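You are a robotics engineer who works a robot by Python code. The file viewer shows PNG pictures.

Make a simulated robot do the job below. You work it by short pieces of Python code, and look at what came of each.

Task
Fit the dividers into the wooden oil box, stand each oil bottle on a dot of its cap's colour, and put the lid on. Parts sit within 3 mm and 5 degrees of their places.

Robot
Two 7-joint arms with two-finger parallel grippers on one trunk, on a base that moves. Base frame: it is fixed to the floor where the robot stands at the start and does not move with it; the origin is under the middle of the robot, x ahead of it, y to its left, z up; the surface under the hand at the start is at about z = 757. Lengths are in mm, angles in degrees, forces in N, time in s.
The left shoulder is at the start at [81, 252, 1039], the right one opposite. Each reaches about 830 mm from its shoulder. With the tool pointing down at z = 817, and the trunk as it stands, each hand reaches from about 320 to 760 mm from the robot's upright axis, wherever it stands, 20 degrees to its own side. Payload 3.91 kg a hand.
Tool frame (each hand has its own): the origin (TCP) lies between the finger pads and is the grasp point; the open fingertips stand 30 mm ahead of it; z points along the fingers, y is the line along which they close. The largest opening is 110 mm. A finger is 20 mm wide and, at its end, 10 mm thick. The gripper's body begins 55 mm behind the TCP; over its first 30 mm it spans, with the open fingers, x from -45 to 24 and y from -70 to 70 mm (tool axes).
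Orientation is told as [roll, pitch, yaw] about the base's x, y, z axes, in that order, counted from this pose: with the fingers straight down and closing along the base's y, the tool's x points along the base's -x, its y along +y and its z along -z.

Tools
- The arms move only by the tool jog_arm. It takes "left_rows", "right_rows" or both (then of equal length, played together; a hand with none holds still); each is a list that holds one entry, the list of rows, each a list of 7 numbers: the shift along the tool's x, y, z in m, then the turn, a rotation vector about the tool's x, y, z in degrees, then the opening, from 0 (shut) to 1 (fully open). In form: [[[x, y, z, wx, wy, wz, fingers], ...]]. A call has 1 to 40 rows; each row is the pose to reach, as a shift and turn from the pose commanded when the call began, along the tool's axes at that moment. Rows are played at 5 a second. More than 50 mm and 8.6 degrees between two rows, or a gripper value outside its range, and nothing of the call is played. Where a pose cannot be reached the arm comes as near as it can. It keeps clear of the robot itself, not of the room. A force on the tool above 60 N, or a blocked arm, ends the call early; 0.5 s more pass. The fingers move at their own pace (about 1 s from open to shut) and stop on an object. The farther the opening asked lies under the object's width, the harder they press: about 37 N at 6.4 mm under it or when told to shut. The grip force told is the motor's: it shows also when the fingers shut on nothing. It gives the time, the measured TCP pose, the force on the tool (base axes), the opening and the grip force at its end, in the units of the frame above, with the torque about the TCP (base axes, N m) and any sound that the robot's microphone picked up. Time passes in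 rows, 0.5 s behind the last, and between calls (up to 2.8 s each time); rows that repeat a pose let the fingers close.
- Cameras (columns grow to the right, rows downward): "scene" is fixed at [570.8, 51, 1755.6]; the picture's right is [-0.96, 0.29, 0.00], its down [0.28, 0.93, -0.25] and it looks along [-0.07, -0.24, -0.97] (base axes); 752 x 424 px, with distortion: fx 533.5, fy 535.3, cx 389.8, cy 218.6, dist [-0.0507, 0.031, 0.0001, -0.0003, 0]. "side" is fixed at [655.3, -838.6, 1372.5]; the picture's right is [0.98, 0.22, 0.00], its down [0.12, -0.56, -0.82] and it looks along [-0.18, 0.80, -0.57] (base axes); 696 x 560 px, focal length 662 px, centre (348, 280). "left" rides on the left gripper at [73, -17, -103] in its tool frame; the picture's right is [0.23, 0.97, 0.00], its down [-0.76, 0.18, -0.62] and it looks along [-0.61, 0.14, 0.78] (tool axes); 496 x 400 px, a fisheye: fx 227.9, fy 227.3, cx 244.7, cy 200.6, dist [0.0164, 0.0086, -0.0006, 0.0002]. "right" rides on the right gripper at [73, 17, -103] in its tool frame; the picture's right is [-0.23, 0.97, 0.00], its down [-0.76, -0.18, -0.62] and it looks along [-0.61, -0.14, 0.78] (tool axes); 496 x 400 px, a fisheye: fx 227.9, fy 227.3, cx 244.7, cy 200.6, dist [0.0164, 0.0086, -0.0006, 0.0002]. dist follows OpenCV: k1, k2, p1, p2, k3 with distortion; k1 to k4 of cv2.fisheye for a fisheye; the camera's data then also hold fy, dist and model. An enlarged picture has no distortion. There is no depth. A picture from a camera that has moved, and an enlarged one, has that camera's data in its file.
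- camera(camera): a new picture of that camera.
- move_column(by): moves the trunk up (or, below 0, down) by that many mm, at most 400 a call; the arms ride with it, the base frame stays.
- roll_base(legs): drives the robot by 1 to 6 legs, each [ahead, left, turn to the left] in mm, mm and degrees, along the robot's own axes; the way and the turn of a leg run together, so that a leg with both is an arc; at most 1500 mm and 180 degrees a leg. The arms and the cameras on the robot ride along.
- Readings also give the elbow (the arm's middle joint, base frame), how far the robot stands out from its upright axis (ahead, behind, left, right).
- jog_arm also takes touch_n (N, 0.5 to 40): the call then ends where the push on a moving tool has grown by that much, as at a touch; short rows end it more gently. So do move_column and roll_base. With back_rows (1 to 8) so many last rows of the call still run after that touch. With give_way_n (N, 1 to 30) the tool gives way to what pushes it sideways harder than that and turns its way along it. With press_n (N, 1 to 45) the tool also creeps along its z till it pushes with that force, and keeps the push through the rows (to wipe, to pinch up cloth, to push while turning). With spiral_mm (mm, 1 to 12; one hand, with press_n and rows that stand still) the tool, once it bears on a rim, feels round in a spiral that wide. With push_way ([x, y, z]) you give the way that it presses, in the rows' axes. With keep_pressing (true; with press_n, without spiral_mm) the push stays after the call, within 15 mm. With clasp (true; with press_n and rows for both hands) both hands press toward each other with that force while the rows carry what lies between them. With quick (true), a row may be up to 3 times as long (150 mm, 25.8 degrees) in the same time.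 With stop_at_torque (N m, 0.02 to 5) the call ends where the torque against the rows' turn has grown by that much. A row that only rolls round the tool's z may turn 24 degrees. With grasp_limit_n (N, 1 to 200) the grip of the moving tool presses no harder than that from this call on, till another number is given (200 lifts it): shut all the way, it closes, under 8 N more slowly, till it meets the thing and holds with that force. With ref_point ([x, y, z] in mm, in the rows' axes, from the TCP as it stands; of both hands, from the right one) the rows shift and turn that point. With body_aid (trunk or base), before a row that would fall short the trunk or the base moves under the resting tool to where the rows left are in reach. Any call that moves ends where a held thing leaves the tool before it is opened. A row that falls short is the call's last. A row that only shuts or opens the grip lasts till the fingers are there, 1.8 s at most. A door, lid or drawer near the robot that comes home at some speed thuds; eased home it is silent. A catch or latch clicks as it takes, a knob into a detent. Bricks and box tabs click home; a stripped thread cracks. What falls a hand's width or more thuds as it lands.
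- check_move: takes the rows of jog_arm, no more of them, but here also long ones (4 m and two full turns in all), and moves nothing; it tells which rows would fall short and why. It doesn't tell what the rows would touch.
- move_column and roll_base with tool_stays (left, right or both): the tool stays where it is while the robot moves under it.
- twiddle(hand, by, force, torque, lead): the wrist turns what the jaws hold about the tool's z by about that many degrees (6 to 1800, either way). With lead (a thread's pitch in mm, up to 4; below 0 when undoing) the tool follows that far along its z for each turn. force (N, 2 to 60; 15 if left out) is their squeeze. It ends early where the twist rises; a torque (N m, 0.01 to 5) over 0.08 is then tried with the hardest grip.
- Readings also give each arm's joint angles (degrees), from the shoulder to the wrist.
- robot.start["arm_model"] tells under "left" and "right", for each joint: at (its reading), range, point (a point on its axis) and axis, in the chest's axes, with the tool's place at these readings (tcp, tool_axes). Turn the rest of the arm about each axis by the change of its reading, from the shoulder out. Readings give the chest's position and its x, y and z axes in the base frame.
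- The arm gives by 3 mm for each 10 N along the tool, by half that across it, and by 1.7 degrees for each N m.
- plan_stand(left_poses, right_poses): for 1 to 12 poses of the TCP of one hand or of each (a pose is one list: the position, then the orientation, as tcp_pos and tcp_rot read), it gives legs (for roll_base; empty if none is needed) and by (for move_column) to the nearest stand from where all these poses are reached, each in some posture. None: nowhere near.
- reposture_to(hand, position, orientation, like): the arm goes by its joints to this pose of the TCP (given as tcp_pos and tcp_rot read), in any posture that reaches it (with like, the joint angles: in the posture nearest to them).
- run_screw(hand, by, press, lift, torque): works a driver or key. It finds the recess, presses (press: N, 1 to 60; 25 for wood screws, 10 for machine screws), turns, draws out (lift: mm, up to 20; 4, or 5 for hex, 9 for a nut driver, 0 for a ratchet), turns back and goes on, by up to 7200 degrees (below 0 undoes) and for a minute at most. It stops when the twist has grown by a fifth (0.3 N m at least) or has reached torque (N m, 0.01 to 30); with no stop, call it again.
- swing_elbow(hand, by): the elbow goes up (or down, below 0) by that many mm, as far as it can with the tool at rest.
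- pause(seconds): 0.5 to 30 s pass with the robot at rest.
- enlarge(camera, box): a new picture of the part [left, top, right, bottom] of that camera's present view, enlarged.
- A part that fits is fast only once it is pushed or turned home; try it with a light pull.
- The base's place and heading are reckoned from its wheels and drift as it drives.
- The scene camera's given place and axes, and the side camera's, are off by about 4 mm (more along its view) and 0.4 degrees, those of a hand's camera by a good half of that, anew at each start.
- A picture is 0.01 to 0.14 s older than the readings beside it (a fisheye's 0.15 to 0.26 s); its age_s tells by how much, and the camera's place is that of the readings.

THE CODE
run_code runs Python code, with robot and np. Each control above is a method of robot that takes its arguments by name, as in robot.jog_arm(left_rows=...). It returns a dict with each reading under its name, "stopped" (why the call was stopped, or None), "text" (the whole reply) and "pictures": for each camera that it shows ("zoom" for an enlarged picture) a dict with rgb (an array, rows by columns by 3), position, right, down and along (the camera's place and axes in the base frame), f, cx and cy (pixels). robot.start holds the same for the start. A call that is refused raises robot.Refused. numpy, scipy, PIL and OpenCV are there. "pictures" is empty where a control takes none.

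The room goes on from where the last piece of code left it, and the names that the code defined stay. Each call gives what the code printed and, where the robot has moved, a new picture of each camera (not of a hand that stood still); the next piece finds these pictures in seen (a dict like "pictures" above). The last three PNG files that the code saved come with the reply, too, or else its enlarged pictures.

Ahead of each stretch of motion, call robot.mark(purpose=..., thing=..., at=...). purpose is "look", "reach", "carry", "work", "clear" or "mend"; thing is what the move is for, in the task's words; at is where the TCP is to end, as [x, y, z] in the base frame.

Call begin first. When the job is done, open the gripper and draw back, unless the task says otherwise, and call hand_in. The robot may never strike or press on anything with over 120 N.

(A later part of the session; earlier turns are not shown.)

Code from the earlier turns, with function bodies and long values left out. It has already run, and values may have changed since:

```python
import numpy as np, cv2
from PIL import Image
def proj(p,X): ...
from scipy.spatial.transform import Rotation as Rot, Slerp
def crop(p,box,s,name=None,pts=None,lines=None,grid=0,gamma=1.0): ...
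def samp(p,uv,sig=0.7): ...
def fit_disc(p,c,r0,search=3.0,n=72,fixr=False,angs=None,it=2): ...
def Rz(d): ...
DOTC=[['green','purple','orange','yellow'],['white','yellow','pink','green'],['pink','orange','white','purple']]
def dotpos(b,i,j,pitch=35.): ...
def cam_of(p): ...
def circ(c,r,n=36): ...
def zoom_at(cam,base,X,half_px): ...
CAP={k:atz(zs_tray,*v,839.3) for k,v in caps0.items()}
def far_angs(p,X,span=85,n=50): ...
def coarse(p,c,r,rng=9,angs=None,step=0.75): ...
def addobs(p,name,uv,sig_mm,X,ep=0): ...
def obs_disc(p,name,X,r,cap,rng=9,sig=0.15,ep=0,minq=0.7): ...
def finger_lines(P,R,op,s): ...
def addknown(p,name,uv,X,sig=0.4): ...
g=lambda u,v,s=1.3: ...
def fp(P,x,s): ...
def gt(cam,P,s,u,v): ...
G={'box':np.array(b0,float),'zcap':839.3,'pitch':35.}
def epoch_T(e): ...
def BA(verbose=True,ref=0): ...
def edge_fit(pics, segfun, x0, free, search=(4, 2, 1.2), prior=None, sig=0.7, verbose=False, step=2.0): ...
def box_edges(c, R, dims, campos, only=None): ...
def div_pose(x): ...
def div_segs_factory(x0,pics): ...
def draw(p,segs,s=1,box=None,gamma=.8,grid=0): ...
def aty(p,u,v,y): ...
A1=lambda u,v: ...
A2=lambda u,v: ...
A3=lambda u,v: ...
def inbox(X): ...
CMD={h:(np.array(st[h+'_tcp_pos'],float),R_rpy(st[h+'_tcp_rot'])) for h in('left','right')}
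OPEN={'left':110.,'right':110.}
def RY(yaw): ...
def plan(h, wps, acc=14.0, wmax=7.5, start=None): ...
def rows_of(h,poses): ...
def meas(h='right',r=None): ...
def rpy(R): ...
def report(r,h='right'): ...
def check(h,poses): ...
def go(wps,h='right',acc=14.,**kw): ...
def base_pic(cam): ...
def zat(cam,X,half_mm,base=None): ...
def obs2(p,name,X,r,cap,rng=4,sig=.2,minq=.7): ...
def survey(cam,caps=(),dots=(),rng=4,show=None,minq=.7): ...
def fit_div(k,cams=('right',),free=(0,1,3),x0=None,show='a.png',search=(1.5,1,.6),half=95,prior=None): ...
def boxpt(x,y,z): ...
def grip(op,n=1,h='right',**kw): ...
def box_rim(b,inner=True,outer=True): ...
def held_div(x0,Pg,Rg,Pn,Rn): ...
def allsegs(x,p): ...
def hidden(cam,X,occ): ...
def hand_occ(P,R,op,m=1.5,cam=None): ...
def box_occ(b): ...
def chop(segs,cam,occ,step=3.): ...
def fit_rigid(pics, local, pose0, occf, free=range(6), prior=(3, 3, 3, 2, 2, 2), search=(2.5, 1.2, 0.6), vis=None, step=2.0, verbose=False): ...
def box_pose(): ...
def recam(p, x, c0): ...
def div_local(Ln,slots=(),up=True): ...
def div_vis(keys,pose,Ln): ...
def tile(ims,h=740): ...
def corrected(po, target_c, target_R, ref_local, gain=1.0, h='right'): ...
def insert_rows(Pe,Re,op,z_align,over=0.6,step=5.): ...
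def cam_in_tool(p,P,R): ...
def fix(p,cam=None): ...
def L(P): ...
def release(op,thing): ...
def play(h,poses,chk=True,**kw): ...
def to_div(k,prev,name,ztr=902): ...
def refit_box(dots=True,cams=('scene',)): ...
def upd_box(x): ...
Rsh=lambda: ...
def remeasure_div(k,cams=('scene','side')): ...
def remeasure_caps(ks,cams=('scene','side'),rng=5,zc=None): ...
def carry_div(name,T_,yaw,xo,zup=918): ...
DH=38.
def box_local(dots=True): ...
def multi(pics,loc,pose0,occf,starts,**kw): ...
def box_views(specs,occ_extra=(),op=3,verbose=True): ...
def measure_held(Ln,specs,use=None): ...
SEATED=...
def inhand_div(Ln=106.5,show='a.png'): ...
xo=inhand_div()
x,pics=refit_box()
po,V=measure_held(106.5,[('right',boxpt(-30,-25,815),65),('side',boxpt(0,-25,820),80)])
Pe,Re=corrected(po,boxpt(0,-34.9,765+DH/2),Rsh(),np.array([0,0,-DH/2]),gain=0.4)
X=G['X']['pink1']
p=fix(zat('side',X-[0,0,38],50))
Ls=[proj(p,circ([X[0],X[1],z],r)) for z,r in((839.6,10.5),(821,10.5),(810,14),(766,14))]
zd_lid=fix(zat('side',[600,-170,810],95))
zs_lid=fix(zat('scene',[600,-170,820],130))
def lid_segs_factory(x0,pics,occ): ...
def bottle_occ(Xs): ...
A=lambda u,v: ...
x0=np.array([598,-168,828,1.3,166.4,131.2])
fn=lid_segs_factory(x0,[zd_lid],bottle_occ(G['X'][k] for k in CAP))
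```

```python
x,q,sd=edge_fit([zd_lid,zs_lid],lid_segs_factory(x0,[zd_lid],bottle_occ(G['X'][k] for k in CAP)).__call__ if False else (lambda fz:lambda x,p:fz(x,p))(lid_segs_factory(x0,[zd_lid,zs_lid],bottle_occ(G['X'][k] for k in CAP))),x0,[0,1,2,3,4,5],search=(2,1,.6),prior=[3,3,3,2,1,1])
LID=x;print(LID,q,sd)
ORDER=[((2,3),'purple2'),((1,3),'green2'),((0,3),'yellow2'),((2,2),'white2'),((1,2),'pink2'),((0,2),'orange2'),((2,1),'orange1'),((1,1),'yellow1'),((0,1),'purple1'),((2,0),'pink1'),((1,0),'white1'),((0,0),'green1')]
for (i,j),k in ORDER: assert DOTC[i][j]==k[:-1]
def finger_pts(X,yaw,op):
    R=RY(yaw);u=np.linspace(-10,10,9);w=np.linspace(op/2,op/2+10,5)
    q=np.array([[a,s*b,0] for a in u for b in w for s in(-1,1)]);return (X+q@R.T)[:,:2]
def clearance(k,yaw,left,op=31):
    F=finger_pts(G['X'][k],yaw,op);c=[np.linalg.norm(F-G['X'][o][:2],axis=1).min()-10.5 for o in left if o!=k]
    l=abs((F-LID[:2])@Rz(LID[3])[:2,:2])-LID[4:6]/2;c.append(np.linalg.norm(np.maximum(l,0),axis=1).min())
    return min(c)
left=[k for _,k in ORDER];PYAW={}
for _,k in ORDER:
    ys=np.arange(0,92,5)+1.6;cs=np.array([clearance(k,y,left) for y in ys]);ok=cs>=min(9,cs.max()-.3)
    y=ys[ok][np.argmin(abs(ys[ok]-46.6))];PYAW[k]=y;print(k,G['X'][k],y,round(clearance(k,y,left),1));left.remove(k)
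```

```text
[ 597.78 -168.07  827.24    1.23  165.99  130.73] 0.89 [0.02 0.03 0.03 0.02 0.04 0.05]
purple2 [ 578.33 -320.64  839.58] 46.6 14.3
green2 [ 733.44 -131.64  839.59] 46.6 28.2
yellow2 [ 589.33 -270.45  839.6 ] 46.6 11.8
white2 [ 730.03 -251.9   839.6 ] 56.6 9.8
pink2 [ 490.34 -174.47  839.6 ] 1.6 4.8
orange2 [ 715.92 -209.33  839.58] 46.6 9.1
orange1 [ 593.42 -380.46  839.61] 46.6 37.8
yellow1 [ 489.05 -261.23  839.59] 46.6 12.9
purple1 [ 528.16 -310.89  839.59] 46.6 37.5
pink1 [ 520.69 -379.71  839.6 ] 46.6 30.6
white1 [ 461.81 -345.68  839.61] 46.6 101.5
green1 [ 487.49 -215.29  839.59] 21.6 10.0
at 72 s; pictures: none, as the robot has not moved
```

```python
def bottle_local(X,campos):
    d=np.array(campos[:2])-X[:2];a0=np.arctan2(d[1],d[0]);S=[]
    pt=lambda r,a,z:[r*np.cos(a0+a),r*np.sin(a0+a),z]
    def arc(r,z,a,b,n):
        t=np.radians(np.linspace(a,b,n+1));return [[pt(r,u,z),pt(r,v,z)] for u,v in zip(t[:-1],t[1:])]
    D=np.linalg.norm(d)
    for r,z0,z1 in((10.5,-2,-19),(14.5,-35,-66)):
        a=np.arccos(min(r/D,1))
        for s in(-1,1): S.append([pt(r,s*a,z0),pt(r,s*a,z1)])
    S+=arc(10.45,0,100,260,10)+arc(10.5,-21,-65,65,8)+arc(14.55,-33.8,-65,65,8)+arc(14.55,-64.3,-65,65,8)
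    return S
def fit_bottle(pics,X0,occf,starts,prior=(3,3,3,.4,.4,1),search=(1.4,.9,.5)):
    best=None
    for s in starts:
        c0=np.array(X0,float)+s;keep={}
        for p in pics:
            Lc=np.array(bottle_local(c0,p['position']));k=chop(Lc+c0,p['position'],occf(p),step=2.5)
            keep[id(p)]=np.array([[Lc[i,0]+(Lc[i,1]-Lc[i,0])*a,Lc[i,0]+(Lc[i,1]-Lc[i,0])*b] for i,a,b in k])
        U=[p for p in pics if len(keep[id(p)])]
        def fn(x,p,keep=keep,c0=c0):
            if not len(keep[id(p)]): return []
            return keep[id(p)]@Rot.from_rotvec(np.radians(x[3:6])).as_matrix().T+c0+x[:3]
        x,q,sd=edge_fit(U,fn,np.zeros(6),[0,1,2,3,4],search=search,prior=np.array(prior[:5]),step=1.2)
        if best is None or q>best[2]: best=(c0+x[:3],Rot.from_rotvec(np.radians(x[3:6])).as_matrix(),q,sd,(lambda p,fn=fn,x=x:fn(x,p)))
    return best
ZG=852.6;BIAS=np.array([0.6,0,0]);PLACED={};ONTRAY=[k for _,k in ORDER]
def to_bottle(k,prev,rel,op=31,ztr=895):
    P,R=CMD['right'];X=G['X'][k]+BIAS;o=OPEN['right'];OPEN['right']=rel
    ps=plan('right',[dict(p=[P[0],P[1],ztr],r=22,v=30),dict(p=[X[0],X[1],ztr],yaw=PYAW[k],r=22,op=op),dict(p=[X[0],X[1],ZG],v=20)],acc=10);OPEN['right']=o
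    t=check('right',ps);assert t.startswith('every'),t
    release(rel,prev)
    robot.mark(purpose='reach',thing=NAME(k),at=L(ps[-1][0]));return play('right',ps,chk=False)
NAME=lambda k:'oil bottle with the %s cap'%k[:-1]
def inhand_bottle(k,show='a.png'):
    Pn,Rn=CMD['right'];X=np.array([Pn[0],Pn[1],G['X'][k][2]-1.2]);p=fix(zat('right',X-[0,0,25],42))
    occ=hand_occ(Pn,Rn,OPEN['right'],m=1,cam='right')+bottle_occ(G['X'][o] for o in ONTRAY if o!=k)+[(np.array([*LID[:2],796]),Rz(LID[3]),[167,132,63])]
    c,Rb,q,sd,fn=fit_bottle([p],X,lambda p:occ,[(0,0,0),(1.2,0,0),(-1.2,0,0),(0,1.2,0),(0,-1.2,0)],prior=(3,3,1,.05,.05))
    print('cap offset',c-X,q,sd[:3]);im=draw(p,list(fn(p)),1.5,gamma=.7)
    if show: Image.fromarray(im).save(show)
    return c-X,q
r=to_bottle('purple2','third short divider',13)
xo,q=inhand_bottle('purple2')
x,pics=refit_box()
Image.fromarray(draw(pics[0],box_rim(G['box']),2,gamma=.6,box=[150,0,620,424])).save('b.png')
```

```text
t 72.6 stop: None | pos [605.8 -15.1 811.2] rot [-0.1, -0.2, 1.5] | meas-cmd [-1.09 -0.48 -1.39] [ 0.13 -0.23 -0.08] 
   F [0.0, 0.1, -0.7] M [-0.01, -0.01, -0.03] open 13.1 grip 0.0 q [120.0, 13.2, -97.7, 88.3, 87.9, -81.9, 73.8] base [88.8, -3.3, -0.1] chest [154.1, 0.3, 1074.5]
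t 76.1 stop: None | pos [ 579.8 -321.9  850.7] rot [0.0, 0.2, 46.6] | meas-cmd [ 0.87 -1.26 -1.9 ] [-0.15  0.14  0.  ] 
   F [-0.4, -0.5, -0.2] M [-0.03, -0.02, -0.04] open 31.1 grip 0.1 q [122.4, 61.7, -93.3, 110.3, 88.9, -87.1, 2.0] base [88.8, -3.3, -0.1] chest [152.7, -1.0, 1070.0]
cap offset [ 0.63  0.02 -0.01] 0.97 [0.17 0.12 0.3 ]
box shift [ 0.22 -0.12  0.12] 0.92
at 76 s; pictures: scene, right, side, a.png, b.png
```

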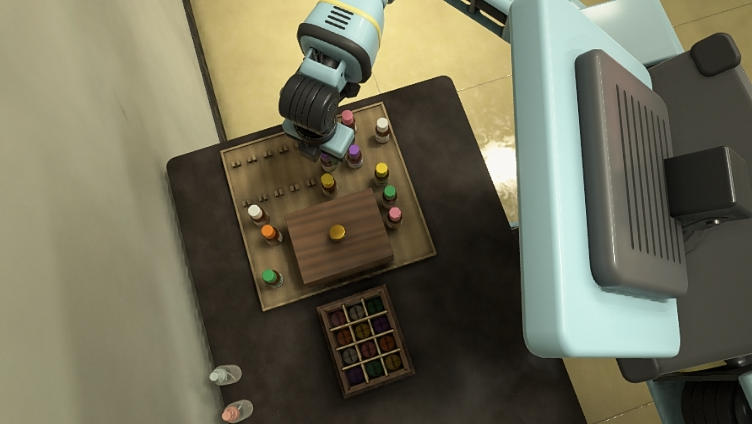

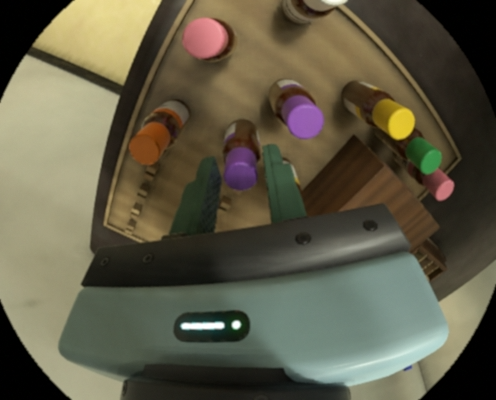

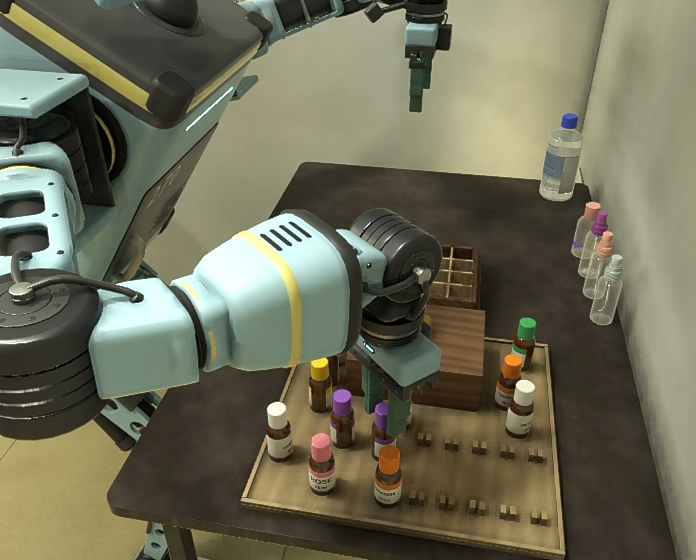

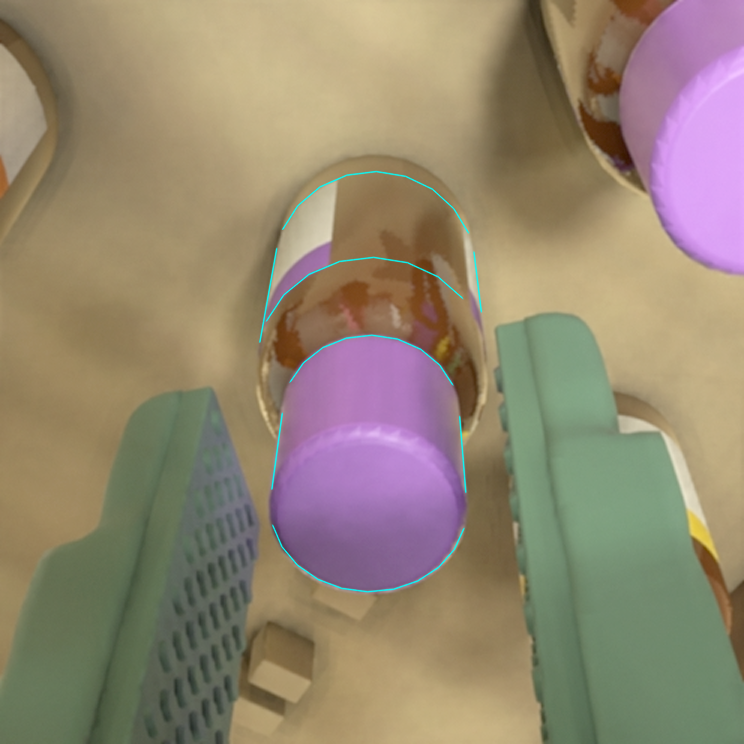

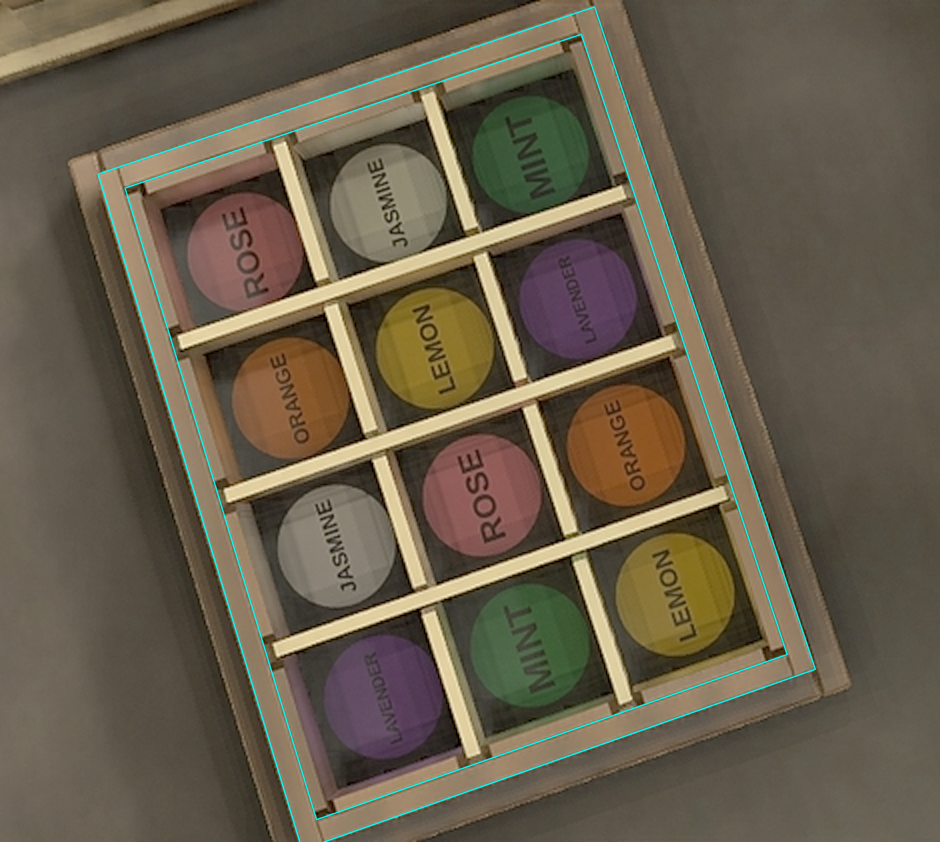

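```python
upd_box(x)
def cell(i,j,z): return boxpt((i-1)*34.9,(j-1.5)*34.9,z)
GOP=15.5
def carry_bottle(k,ij,xo,zup=953,zh=901):
    P,R=CMD['right'];P=P+[xo[0],xo[1],0];T_=cell(*ij,zh)+PB
    CM=CMD['right'];o=OPEN['right'];CMD['right']=(P,R);OPEN['right']=GOP
    ps=plan('right',[dict(p=[P[0],P[1],zup],r=22,v=35),dict(p=[T_[0],T_[1],zup],yaw=45+G['box'][3],r=22),dict(p=T_,v=22)],acc=10)
    CMD['right']=CM;OPEN['right']=o
    t=check('right',ps);assert t.startswith('every'),t
    robot.mark(purpose='reach',thing=NAME(k),at=L(P))
    r=play('right',[(P,R,27.),(P,R,GOP),(P,R,GOP)],chk=False)
    assert 17<r['right_opening']<23 and r['right_gripper_force']>12
    robot.mark(purpose='carry',thing=NAME(k),at=L(T_));ONTRAY.remove(k)
    return play('right',ps,chk=False)
PB=np.zeros(3)
def grid_occ(): return [(boxpt(s*17.45,0,784),Rz(G['box'][3]),[4.5,143,39]) for s in(-1,1)]+[(boxpt(0,y,784),Rsh(),[4.5,108,39]) for y in(34.9,0,-34.9)]
def measure_bottle(ij,show='a.png'):
    Pn,Rn=CMD['right'];X=np.array([Pn[0],Pn[1],Pn[2]-ZG+839.6]);pl=bottle_occ(PLACED.values())
    V=box_views([('right',boxpt(0,0,805)*.5+cell(*ij,815)*.5,95),('side',boxpt(0,0,815)*.5+cell(*ij,845)*.5,95)],grid_occ()+pl+bottle_occ([X]),op=21)
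    p=V[0];z=fix(zat('right',X-[0,0,25],42))
    for kk in('position','right','down','along'): z[kk]=p[kk]
    U=[z,V[1]]
    c,Rb,q,sd,fn=fit_bottle(U,X,lambda p:hand_occ(Pn,Rn,20,m=1,cam=p['cam'])+pl,[(0,0,0),(1.2,1.2,0),(-1.2,-1.2,0),(-1.2,1.2,0),(1.2,-1.2,0),(0,0,-1.5),(0,0,1.5)])
    bot=c+Rb@[0,0,-74];e=inbox(bot)-inbox(cell(*ij,0));print('bottom off cell',e,'cap-hand',c-X,'tilt',np.degrees(Rot.from_matrix(Rb).as_rotvec())[:2],q,sd[:3])
    if show: Image.fromarray(tile([draw(V[0],list(fn(z))+box_rim(G['box']),1.3,gamma=.6),draw(z,list(fn(z)),1.3,gamma=.6),draw(V[1],list(fn(V[1]))+box_rim(G['box']),1.3,gamma=.6)],560)).save(show)
    return bot,q
r=carry_bottle('purple2',(2,3),xo)
bot,q=measure_bottle((2,3))
```

```text
t 77.3 stop: None | pos [ 579.7 -321.2  851.4] rot [0.1, 0.1, 46.6] | meas-cmd [ 0.14 -0.58 -1.2 ] [-0.    0.14 -0.  ] 
   F [0.1, 0.3, 0.9] M [0.02, -0.02, 0.03] open 19.6 grip 21.5 q [122.4, 61.6, -93.1, 110.3, 89.0, -87.2, 2.1] base [88.8, -3.3, -0.1] chest [152.8, -1.1, 1070.0]
t 81.4 stop: None | pos [638.1  73.5 900.1] rot [-0.1, 0.2, 46.4] | meas-cmd [-0.45 -0.16 -0.9 ] [-0.21  0.06 -0.31] 
   F [0.0, -0.3, 0.1] M [-0.02, -0.01, 0.01] open 19.6 grip 21.9 q [123.2, -3.7, -85.4, 65.1, 88.9, -94.5, 22.2] base [88.8, -3.3, -0.1] chest [152.8, -1.1, 1070.0]
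right [ 0.07 -0.26 -0.32  0.1  -0.27  0.17] 0.96
side [-0.28  0.45  0.    0.    0.   -0.08] 0.81
bottom off cell [  0.02  -1.29 815.14] cap-hand [-0.23  0.11  1.12] tilt [-1.08 -0.23] 0.91 [0.06 0.12 0.09]
at 81 s; pictures: scene, right, side, a.png
```

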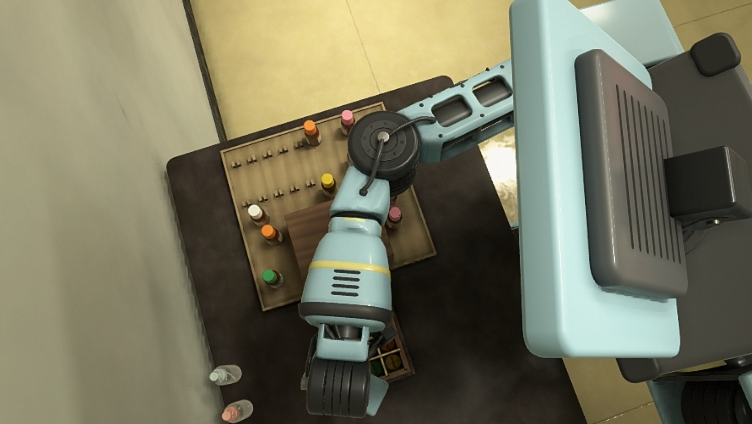

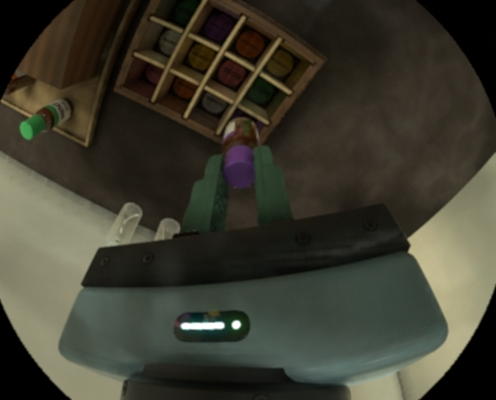

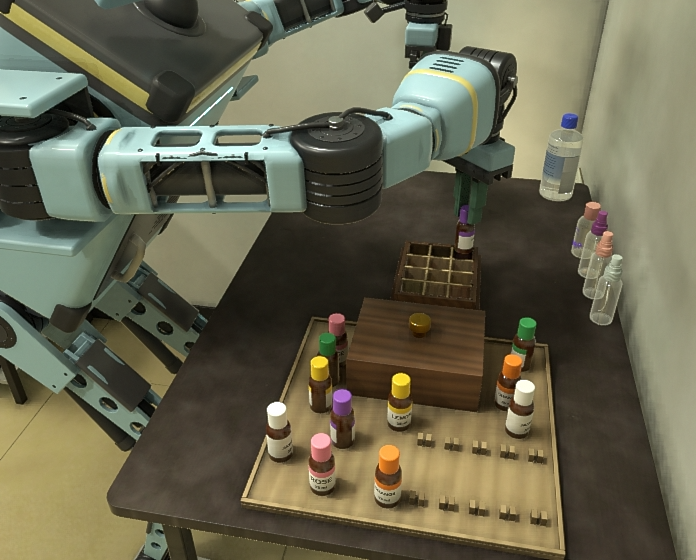

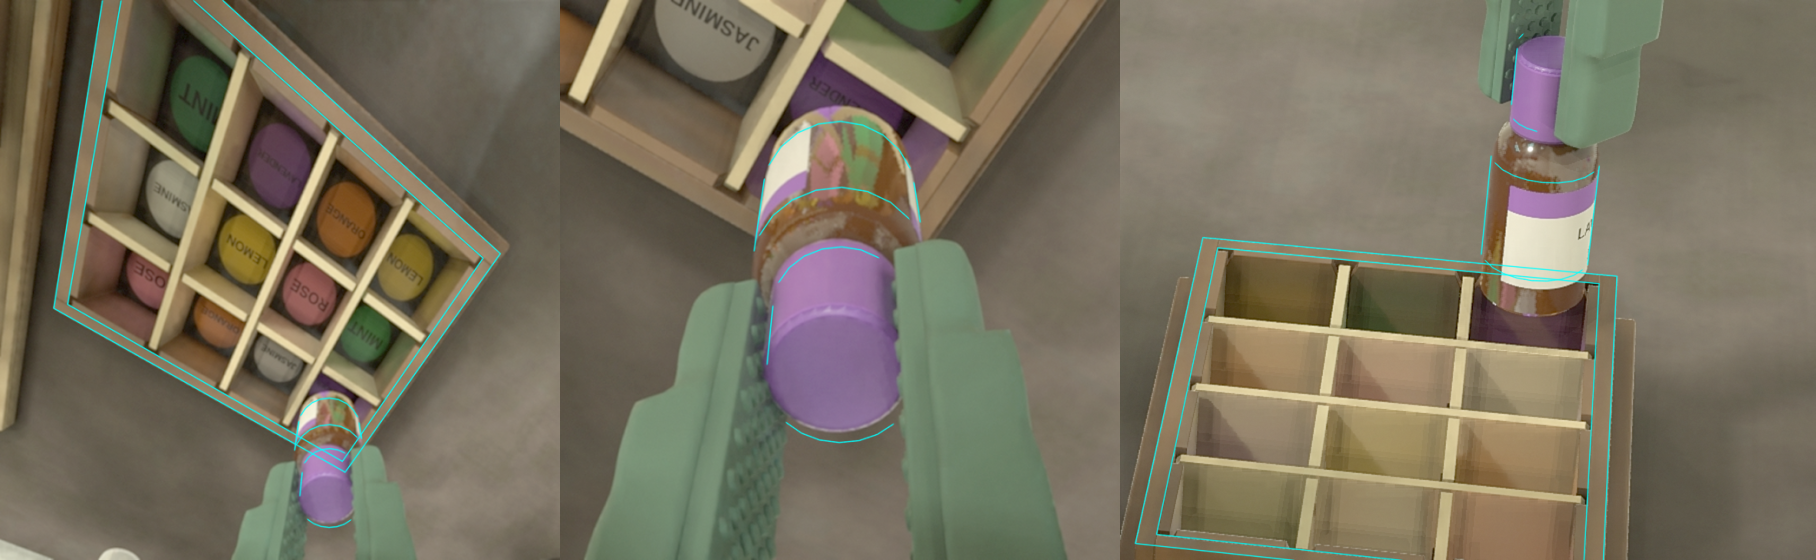

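```python
def edge_score(pics,fn,cap=25.):
    out=[]
    for p in pics:
        S=np.array(fn(p))
        if not len(S): continue
        n=np.maximum(1,(np.linalg.norm(S[:,1]-S[:,0],axis=1)/1.0).astype(int))
        X=np.concatenate([a+(b-a)*((np.arange(m)+.5)/m)[:,None] for (a,b),m in zip(S,n)]);D=np.concatenate([np.repeat([b-a],m,0) for (a,b),m in zip(S,n)])
        uv=proj(p,X);t=proj(p,X+D*1e-3)-uv;t/=np.linalg.norm(t,axis=1)[:,None];nn=np.stack([-t[:,1],t[:,0]],1)
        w=np.maximum(0.3*p['f']/((X-p['position'])@p['along']),1.)[:,None]
        g=np.linalg.norm(samp(p,uv+nn*w)-samp(p,uv-nn*w),axis=1);g=g[~np.isnan(g)]
        if len(g): out.append(np.minimum(g,cap*2).mean())
    return float(np.mean(out))
def fit_bottle(pics,X0,occf,starts,prior=(3,3,3,.15,.15,1),search=(1.4,.9,.5)):
    best=None
    for s in starts:
        c0=np.array(X0,float)+s;keep={}
        for p in pics:
            Lc=np.array(bottle_local(c0,p['position']));k=chop(Lc+c0,p['position'],occf(p),step=2.5)
            keep[id(p)]=np.array([[Lc[i,0]+(Lc[i,1]-Lc[i,0])*a,Lc[i,0]+(Lc[i,1]-Lc[i,0])*b] for i,a,b in k])
        U=[p for p in pics if len(keep[id(p)])]
        def fn(x,p,keep=keep,c0=c0):
            if not len(keep[id(p)]): return []
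            return keep[id(p)]@Rot.from_rotvec(np.radians(x[3:6])).as_matrix().T+c0+x[:3]
        x,q,sd=edge_fit(U,fn,np.zeros(6),[0,1,2,3,4],search=search,prior=np.array(prior[:5]),step=1.2)
        f=(lambda p,fn=fn,x=x:fn(x,p));sc=edge_score(U,f)
        if best is None or sc>best[0]: best=(sc,c0+x[:3],Rot.from_rotvec(np.radians(x[3:6])).as_matrix(),(q,round(sc,1)),sd,f)
    return best[1:]
def measure_bottle(ij,show='a.png'):
    Pn,Rn=CMD['right'];X=np.array([Pn[0],Pn[1],Pn[2]-ZG+839.6]);pl=bottle_occ(PLACED.values())
    V=box_views([('right',boxpt(0,0,805)*.5+cell(*ij,815)*.5,95)],grid_occ()+pl+bottle_occ([X]),op=21)
    p=V[0];z=fix(zat('right',X-[0,0,25],42))
    for kk in('position','right','down','along'): z[kk]=p[kk]
    sd_=fix(zat('side',X-[0,0,42],62));U=[z,sd_]
    c,Rb,q,sd,fn=fit_bottle(U,X,lambda p:hand_occ(Pn,Rn,20,m=1,cam=p['cam'])+pl,[(a,b,c) for a,b in((0,0),(1.2,0),(-1.2,0),(0,1.2),(0,-1.2)) for c in(-2.5,-1,.5)])
    bot=c+Rb@[0,0,-74];e=inbox(bot)-inbox(cell(*ij,0));print('bottom off cell',e,'cap-hand',c-X,'tilt',np.degrees(Rot.from_matrix(Rb).as_rotvec())[:2],q,sd[:3])
    if show: Image.fromarray(tile([draw(V[0],list(fn(z))+box_rim(G['box']),1.3,gamma=.6),draw(z,list(fn(z)),1.3,gamma=.6),draw(sd_,list(fn(sd_))+box_rim(G['box']),1.3,gamma=.6)],560)).save(show)
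    return bot,q
bot,q=measure_bottle((2,3))
```

```text
right [ 0.06 -0.32 -0.35  0.17 -0.3   0.16] 0.96
bottom off cell [ -0.08  -0.9  812.82] cap-hand [-0.14 -0.49 -1.18] tilt [-0.32 -0.07] (0.85, 37.5) [0.07 0.09 0.05]
at 81 s; pictures: a.png
```

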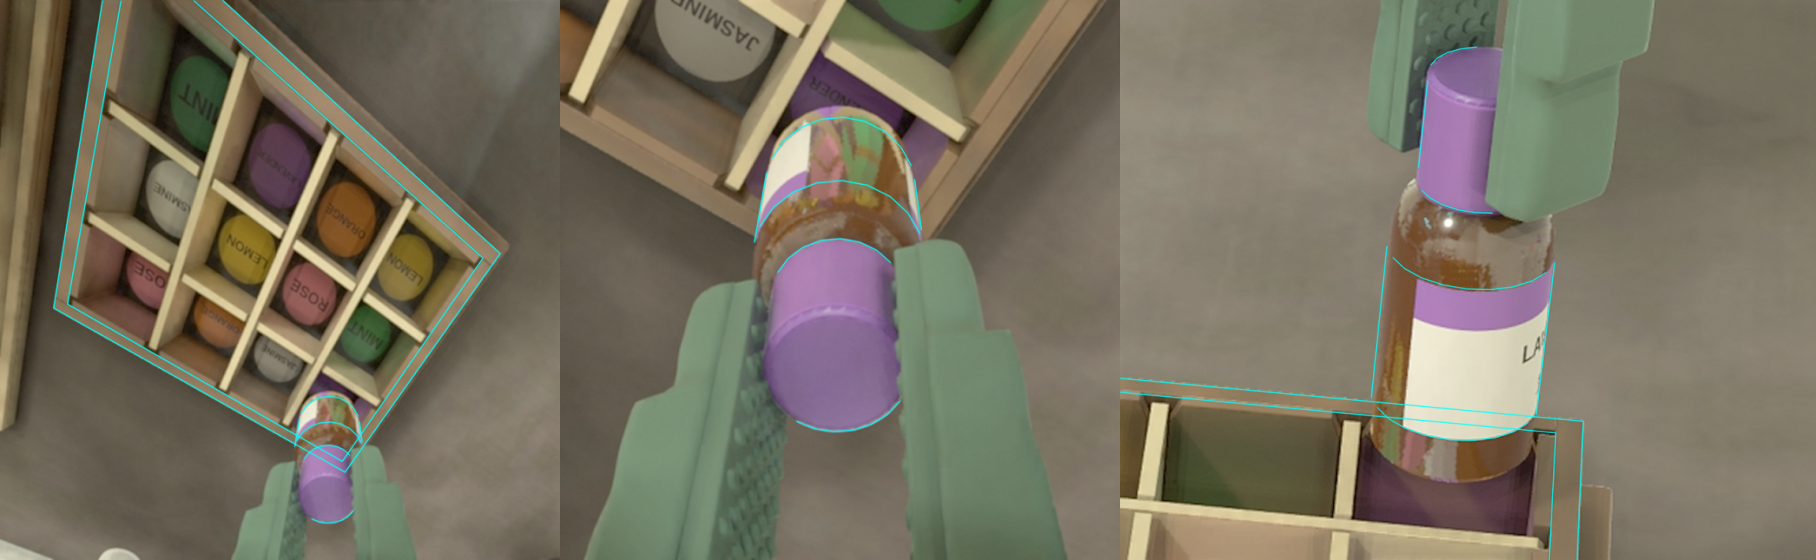

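```python
def lower_bottle(k,ij,bot,gain=.85):
    P,R=CMD['right'];d=(cell(*ij,0)-bot)[:2]*gain;Pe=np.array([P[0]+d[0],P[1]+d[1],P[2]-(bot[2]-765.0)])
    assert np.linalg.norm(d)<4
    robot.mark(purpose='carry',thing=NAME(k)+' onto its dot',at=L(Pe))
    r=play('right',insert_rows(Pe,R,GOP,P[2]-4.5,over=1.0),touch_n=4);print('   aimed z',round(Pe[2],1),'got',round(CMD['right'][0][2],1))
    ok=CMD['right'][0][2]<Pe[2]+3
    if ok: PLACED[k]=cell(*ij,839.3)
    return ok
ok=lower_bottle('purple2',(2,3),bot)
Image.fromarray(tile([crop(zat('side',cell(2,3,815),70),[0,0,700,560],1.3,gamma=.7),crop(zat('right',cell(2,3,810),45),[0,0,700,560],1.5,gamma=.7)])).save('b.png')
```

```text
t 84.5 stop: stopped in row 12 (right hand): the force on the tool changed by as much as was asked; the commanded pose now lies on the row's line, as far along as the tool got | pos [639.   73.5 851.5] rot [0.0, 0.1, 46.5] | meas-cmd [ 0.4  -0.93 -0.68] [-0.07  0.07 -0.21] 
   F [-0.6, -0.7, 0.3] M [-0.01, 0.02, 0.01] open 19.6 grip 22.0 q [118.6, -3.6, -87.4, 65.3, 85.4, -91.1, 22.2] base [88.8, -3.3, -0.1] chest [152.7, -1.1, 1070.0]
   CMD now [638.6   74.43 852.18]
   aimed z 853.2 got 852.2
at 85 s; pictures: scene, right, side, b.png
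```

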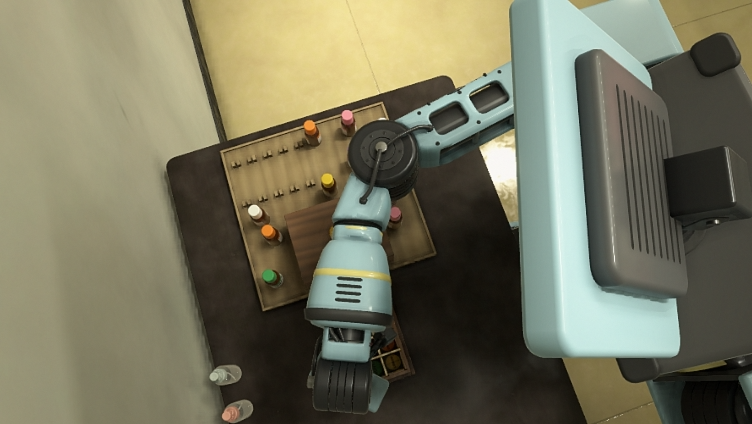

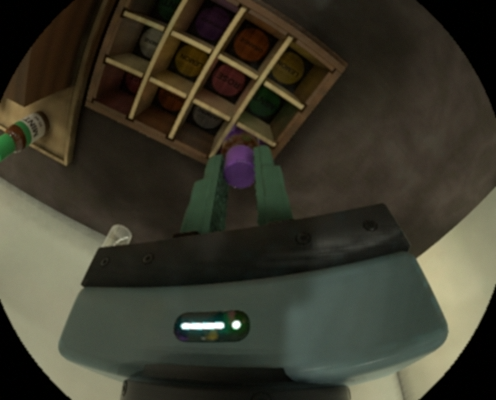

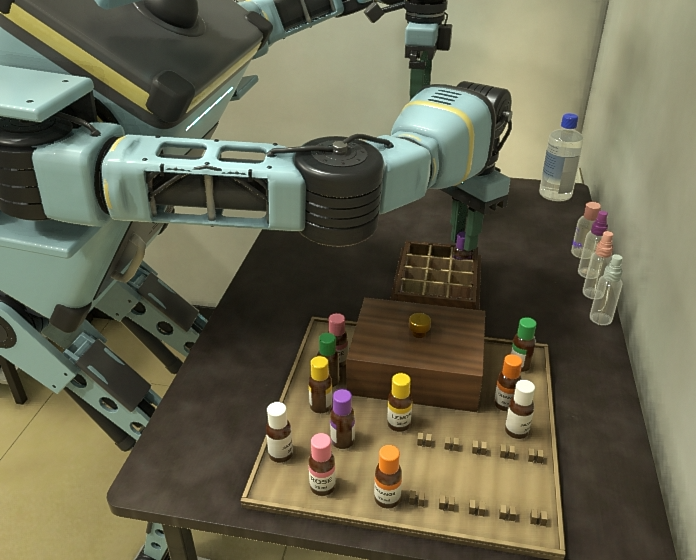

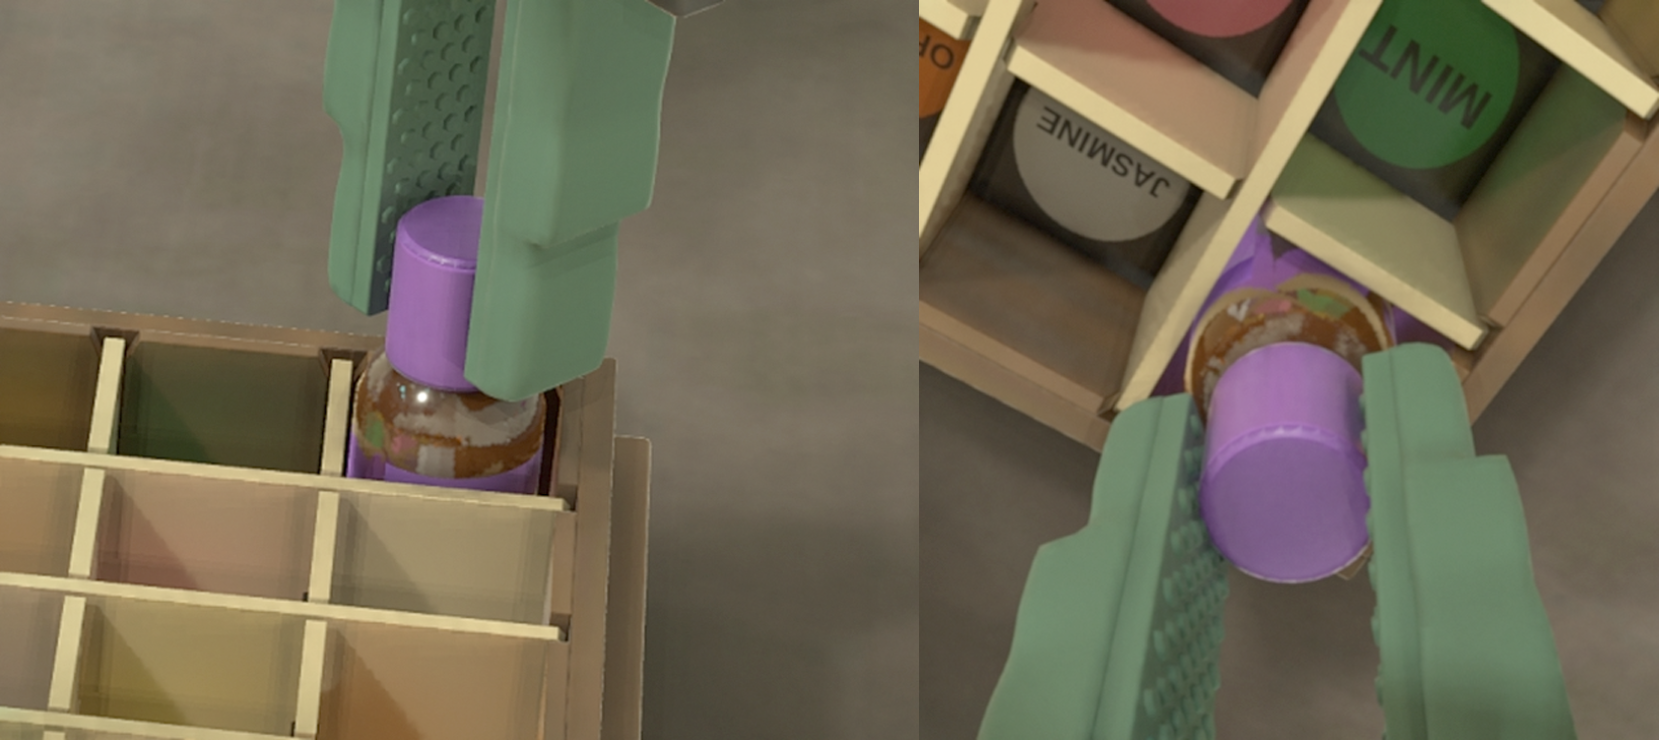

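```python
def refit_box(dots=True,cams=('scene',)):
    pics=[fix(zat(c,boxpt(0,0,795),170 if c=='scene' else 85)) for c in cams]
    po,x,q,sd,fn=fit_rigid(pics,box_local(dots),box_pose(),lambda p:box_occ(G['box'])+grid_occ()+bottle_occ(PLACED.values())+hand_occ(*CMD['right'],OPEN['right']),free=(0,1,5),search=(2,1,.5))
    print('box shift',x[[0,1,5]],q);return x,q,pics
def fetch(n,op=31):
    ij,k=ORDER[n];prev=ORDER[n-1][1]
    to_bottle(k,NAME(prev),28,op=op)
    xo,q=inhand_bottle(k,show=None);assert q[0]>.75 and np.linalg.norm(xo[:2])<3.2,(xo,q)
    x,qb,pics=refit_box()
    if qb>.8 and np.linalg.norm(x[:2])<2: upd_box(x)
    Image.fromarray(draw(pics[0],box_rim(G['box']),1.5,gamma=.6,box=[150,0,620,424])).save('b.png')
    carry_bottle(k,ij,xo)
    return measure_bottle(ij)
def inhand_bottle(k,show='a.png'):
    Pn,Rn=CMD['right'];X=np.array([Pn[0],Pn[1],G['X'][k][2]-1.2]);p=fix(zat('right',X-[0,0,25],42))
    occ=hand_occ(Pn,Rn,OPEN['right'],m=1,cam='right')+bottle_occ(G['X'][o] for o in ONTRAY if o!=k)+[(np.array([*LID[:2],796]),Rz(LID[3]),[167,132,63])]
    c,Rb,q,sd,fn=fit_bottle([p],X,lambda p:occ,[(0,0,0),(1.5,0,0),(-1.5,0,0),(0,1.5,0),(0,-1.5,0),(1.5,1.5,0),(-1.5,-1.5,0)],prior=(3,3,1,.05,.05))
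    print('cap offset',c-X,q,sd[:3]);im=draw(p,list(fn(p)),1.5,gamma=.7)
    if show: Image.fromarray(im).save(show)
    return c-X,q
PB=np.array([0,.4,0])
bot,q=fetch(1)
```

```text
t 85.1 stop: None | pos [639.   73.5 851.4] rot [0.0, 0.1, 46.5] | meas-cmd [ 0.4  -0.93 -0.78] [-0.07  0.07 -0.21] 
   F [0.8, 0.2, 0.5] M [-0.03, 0.01, -0.02] open 27.8 grip 0.1 q [118.6, -3.6, -87.4, 65.3, 85.4, -91.1, 22.2] base [88.8, -3.3, -0.1] chest [152.7, -1.1, 1070.0]
t 87.8 stop: None | pos [ 733.5 -131.9  853. ] rot [0.2, -0.1, 46.7] | meas-cmd [-0.54 -0.26  0.4 ] [0.21 0.08 0.1 ] 
   F [-0.2, 0.1, -0.2] M [0.04, 0.02, 0.01] open 30.7 grip 0.1 q [117.8, 18.2, -84.9, 63.3, 84.7, -91.3, -1.8] base [88.8, -3.3, -0.1] chest [153.4, 1.0, 1072.5]
cap offset [ 1.46  0.25 -3.28] (0.97, 43.5) [0.17 0.1  0.29]
box shift [ 0.01  0.07 -0.01] 0.92
t 88.7 stop: None | pos [ 735.4 -131.8  853. ] rot [0.1, -0.1, 46.8] | meas-cmd [-0.1  -0.41  0.4 ] [0.14 0.   0.2 ] 
   F [0.1, 0.2, 0.1] M [0.02, -0.01, 0.03] open 19.4 grip 21.6 q [117.8, 17.8, -84.9, 62.6, 84.6, -91.3, -2.3] base [88.8, -3.3, -0.1] chest [153.4, 1.0, 1072.5]
t 91.9 stop: None | pos [603.1  71.2 901. ] rot [0.2, -0.1, 46.7] | meas-cmd [-0.59 -1.88  0.  ] [ 0.21  0.08 -0.01] 
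   F [-0.3, -0.9, -0.7] M [-0.03, -0.01, -0.02] open 19.4 grip 21.1 q [123.2, -0.7, -84.7, 76.0, 89.5, -95.2, 29.9] base [88.8, -3.3, -0.1] chest [153.8, -0.3, 1067.3]
right [ 1.83  0.49 -2.31  0.   -0.01 -0.01] 0.94
bottom off cell [ -0.75   0.72 813.24] cap-hand [-0.58 -0.04 -0.76] tilt [0.27 0.14] (0.86, 41.1) [0.06 0.12 0.08]
at 92 s; pictures: scene, right, side, b.png, a.png
```

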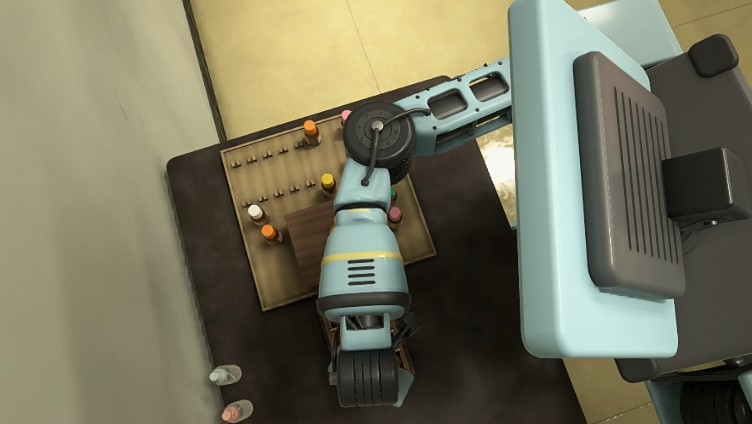

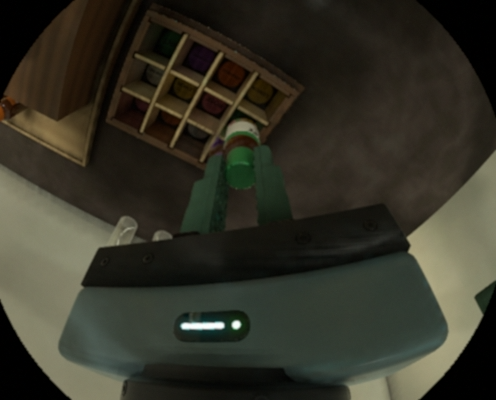

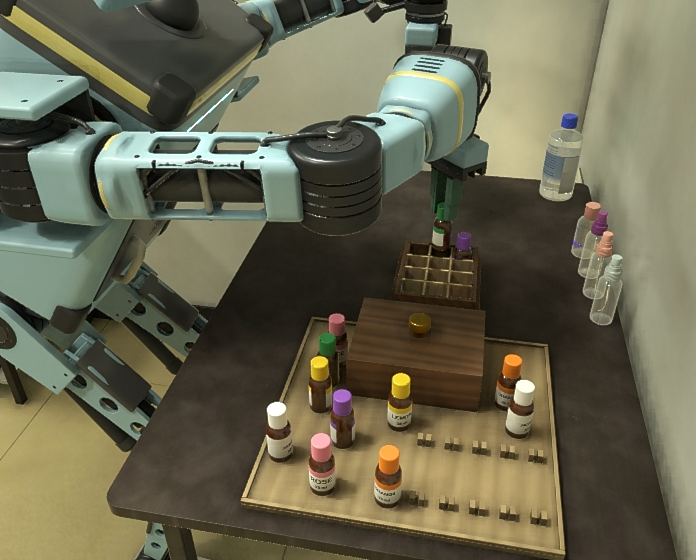

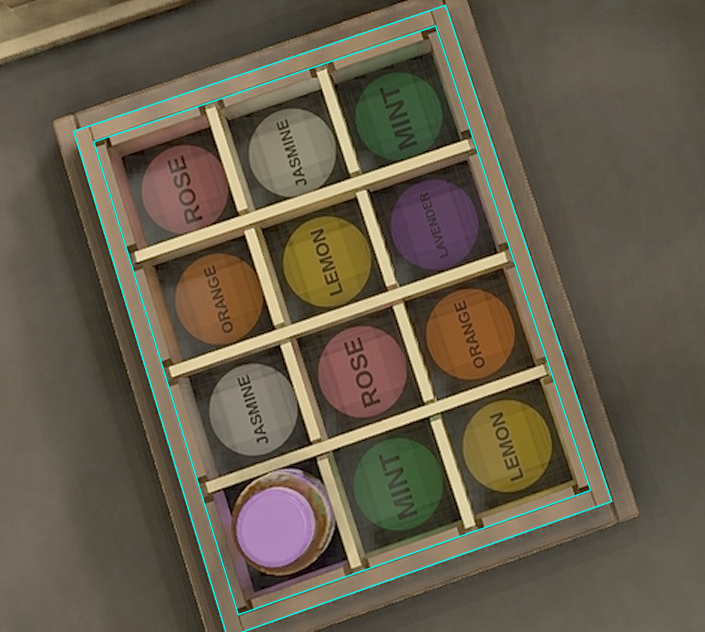

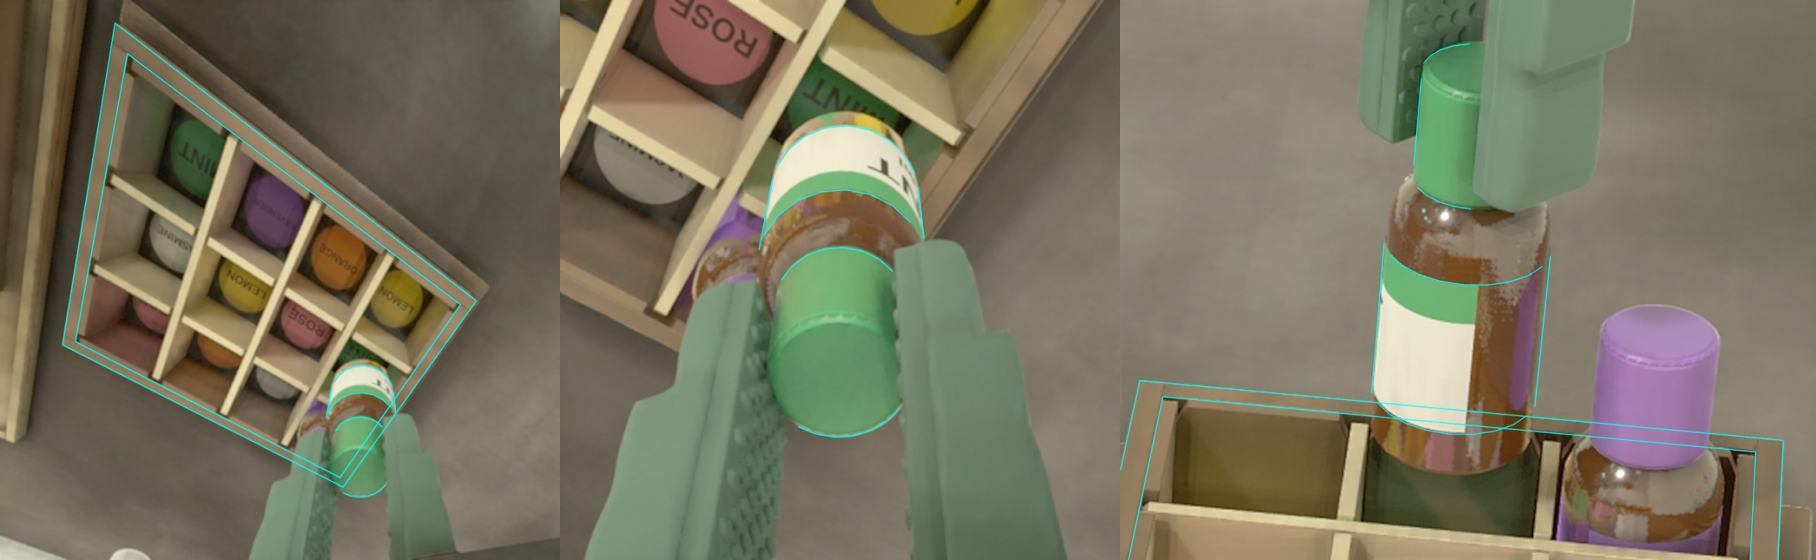

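```python
def step(n,op=31):
    global bot,q
    ij,k=ORDER[n]
    if not lower_bottle(k,ij,bot): print('STOPPED HIGH');return
    if n+1<len(ORDER): bot,q=fetch(n+1,op)
PB=np.array([.3,0,0])
step(1)
```

```text
t 94.7 stop: None | pos [605.3  71.5 853.3] rot [0.2, -0.1, 46.7] | meas-cmd [ 0.96 -0.99  1.54] [ 0.21  0.08 -0.01] 
   F [-0.7, 0.6, 0.9] M [-0.02, 0.04, 0.02] open 19.4 grip 21.8 q [118.7, -0.5, -87.9, 75.7, 86.0, -91.0, 29.3] base [88.8, -3.3, -0.1] chest [153.5, -0.3, 1070.5]
   aimed z 852.8 got 851.8
t 95.3 stop: None | pos [605.1  71.8 853.2] rot [0.1, -0.1, 46.7] | meas-cmd [ 0.76 -0.69  1.44] [ 0.14  0.   -0.01] 
   F [-0.2, -0.7, 0.0] M [-0.03, 0.04, 0.02] open 27.8 grip 0.0 q [118.7, -0.5, -88.0, 75.7, 86.0, -91.1, 29.3] base [88.8, -3.3, -0.1] chest [153.4, -0.3, 1070.5]
t 98.8 stop: None | pos [ 588.5 -269.5  853.2] rot [-0.1, -0.4, 46.3] | meas-cmd [-1.43  0.95  0.6 ] [ 0.22 -0.35 -0.3 ] 
   F [0.9, -0.4, 0.1] M [0.02, 0.03, 0.01] open 31.1 grip 0.0 q [116.8, 54.3, -85.5, 109.5, 86.8, -90.7, 8.6] base [88.8, -3.3, -0.1] chest [152.9, -0.3, 1069.6]
cap offset [ 1.19 -1.04 -2.62] (0.95, 44.1) [0.14 0.1  0.29]
box shift [-0.02 -0.06  0.  ] 0.91
t 99.8 stop: None | pos [ 591.5 -270.5  853.4] rot [-0.1, -0.4, 46.3] | meas-cmd [0.38 0.99 0.8 ] [ 0.22 -0.35 -0.3 ] 
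   F [0.5, 0.6, 0.4] M [-0.02, 0.0, 0.01] open 19.7 grip 21.2 q [116.7, 54.2, -85.5, 109.2, 86.7, -90.7, 8.4] base [88.8, -3.3, -0.1] chest [152.9, -0.3, 1069.6]
t 103.3 stop: None | pos [566.2  73.  901.6] rot [-0.2, 0.0, 46.7] | meas-cmd [-2.88  1.42  0.6 ] [-0.14 -0.15 -0.01] 
   F [0.2, 0.8, -0.4] M [0.01, 0.0, 0.0] open 19.7 grip 21.1 q [124.3, 0.8, -86.5, 84.5, 91.4, -93.8, 37.1] base [88.8, -3.3, -0.1] chest [153.1, -0.3, 1069.3]
right [ 2.43 -3.11 -6.21  0.28 -0.13  0.07] 0.96
bottom off cell [ -2.01   1.1  814.57] cap-hand [-2.04 -0.32  0.55] tilt [1.05 0.24] (0.9, 35.9) [0.06 0.07 0.05]
at 103 s; pictures: scene, right, side, b.png, a.png
```

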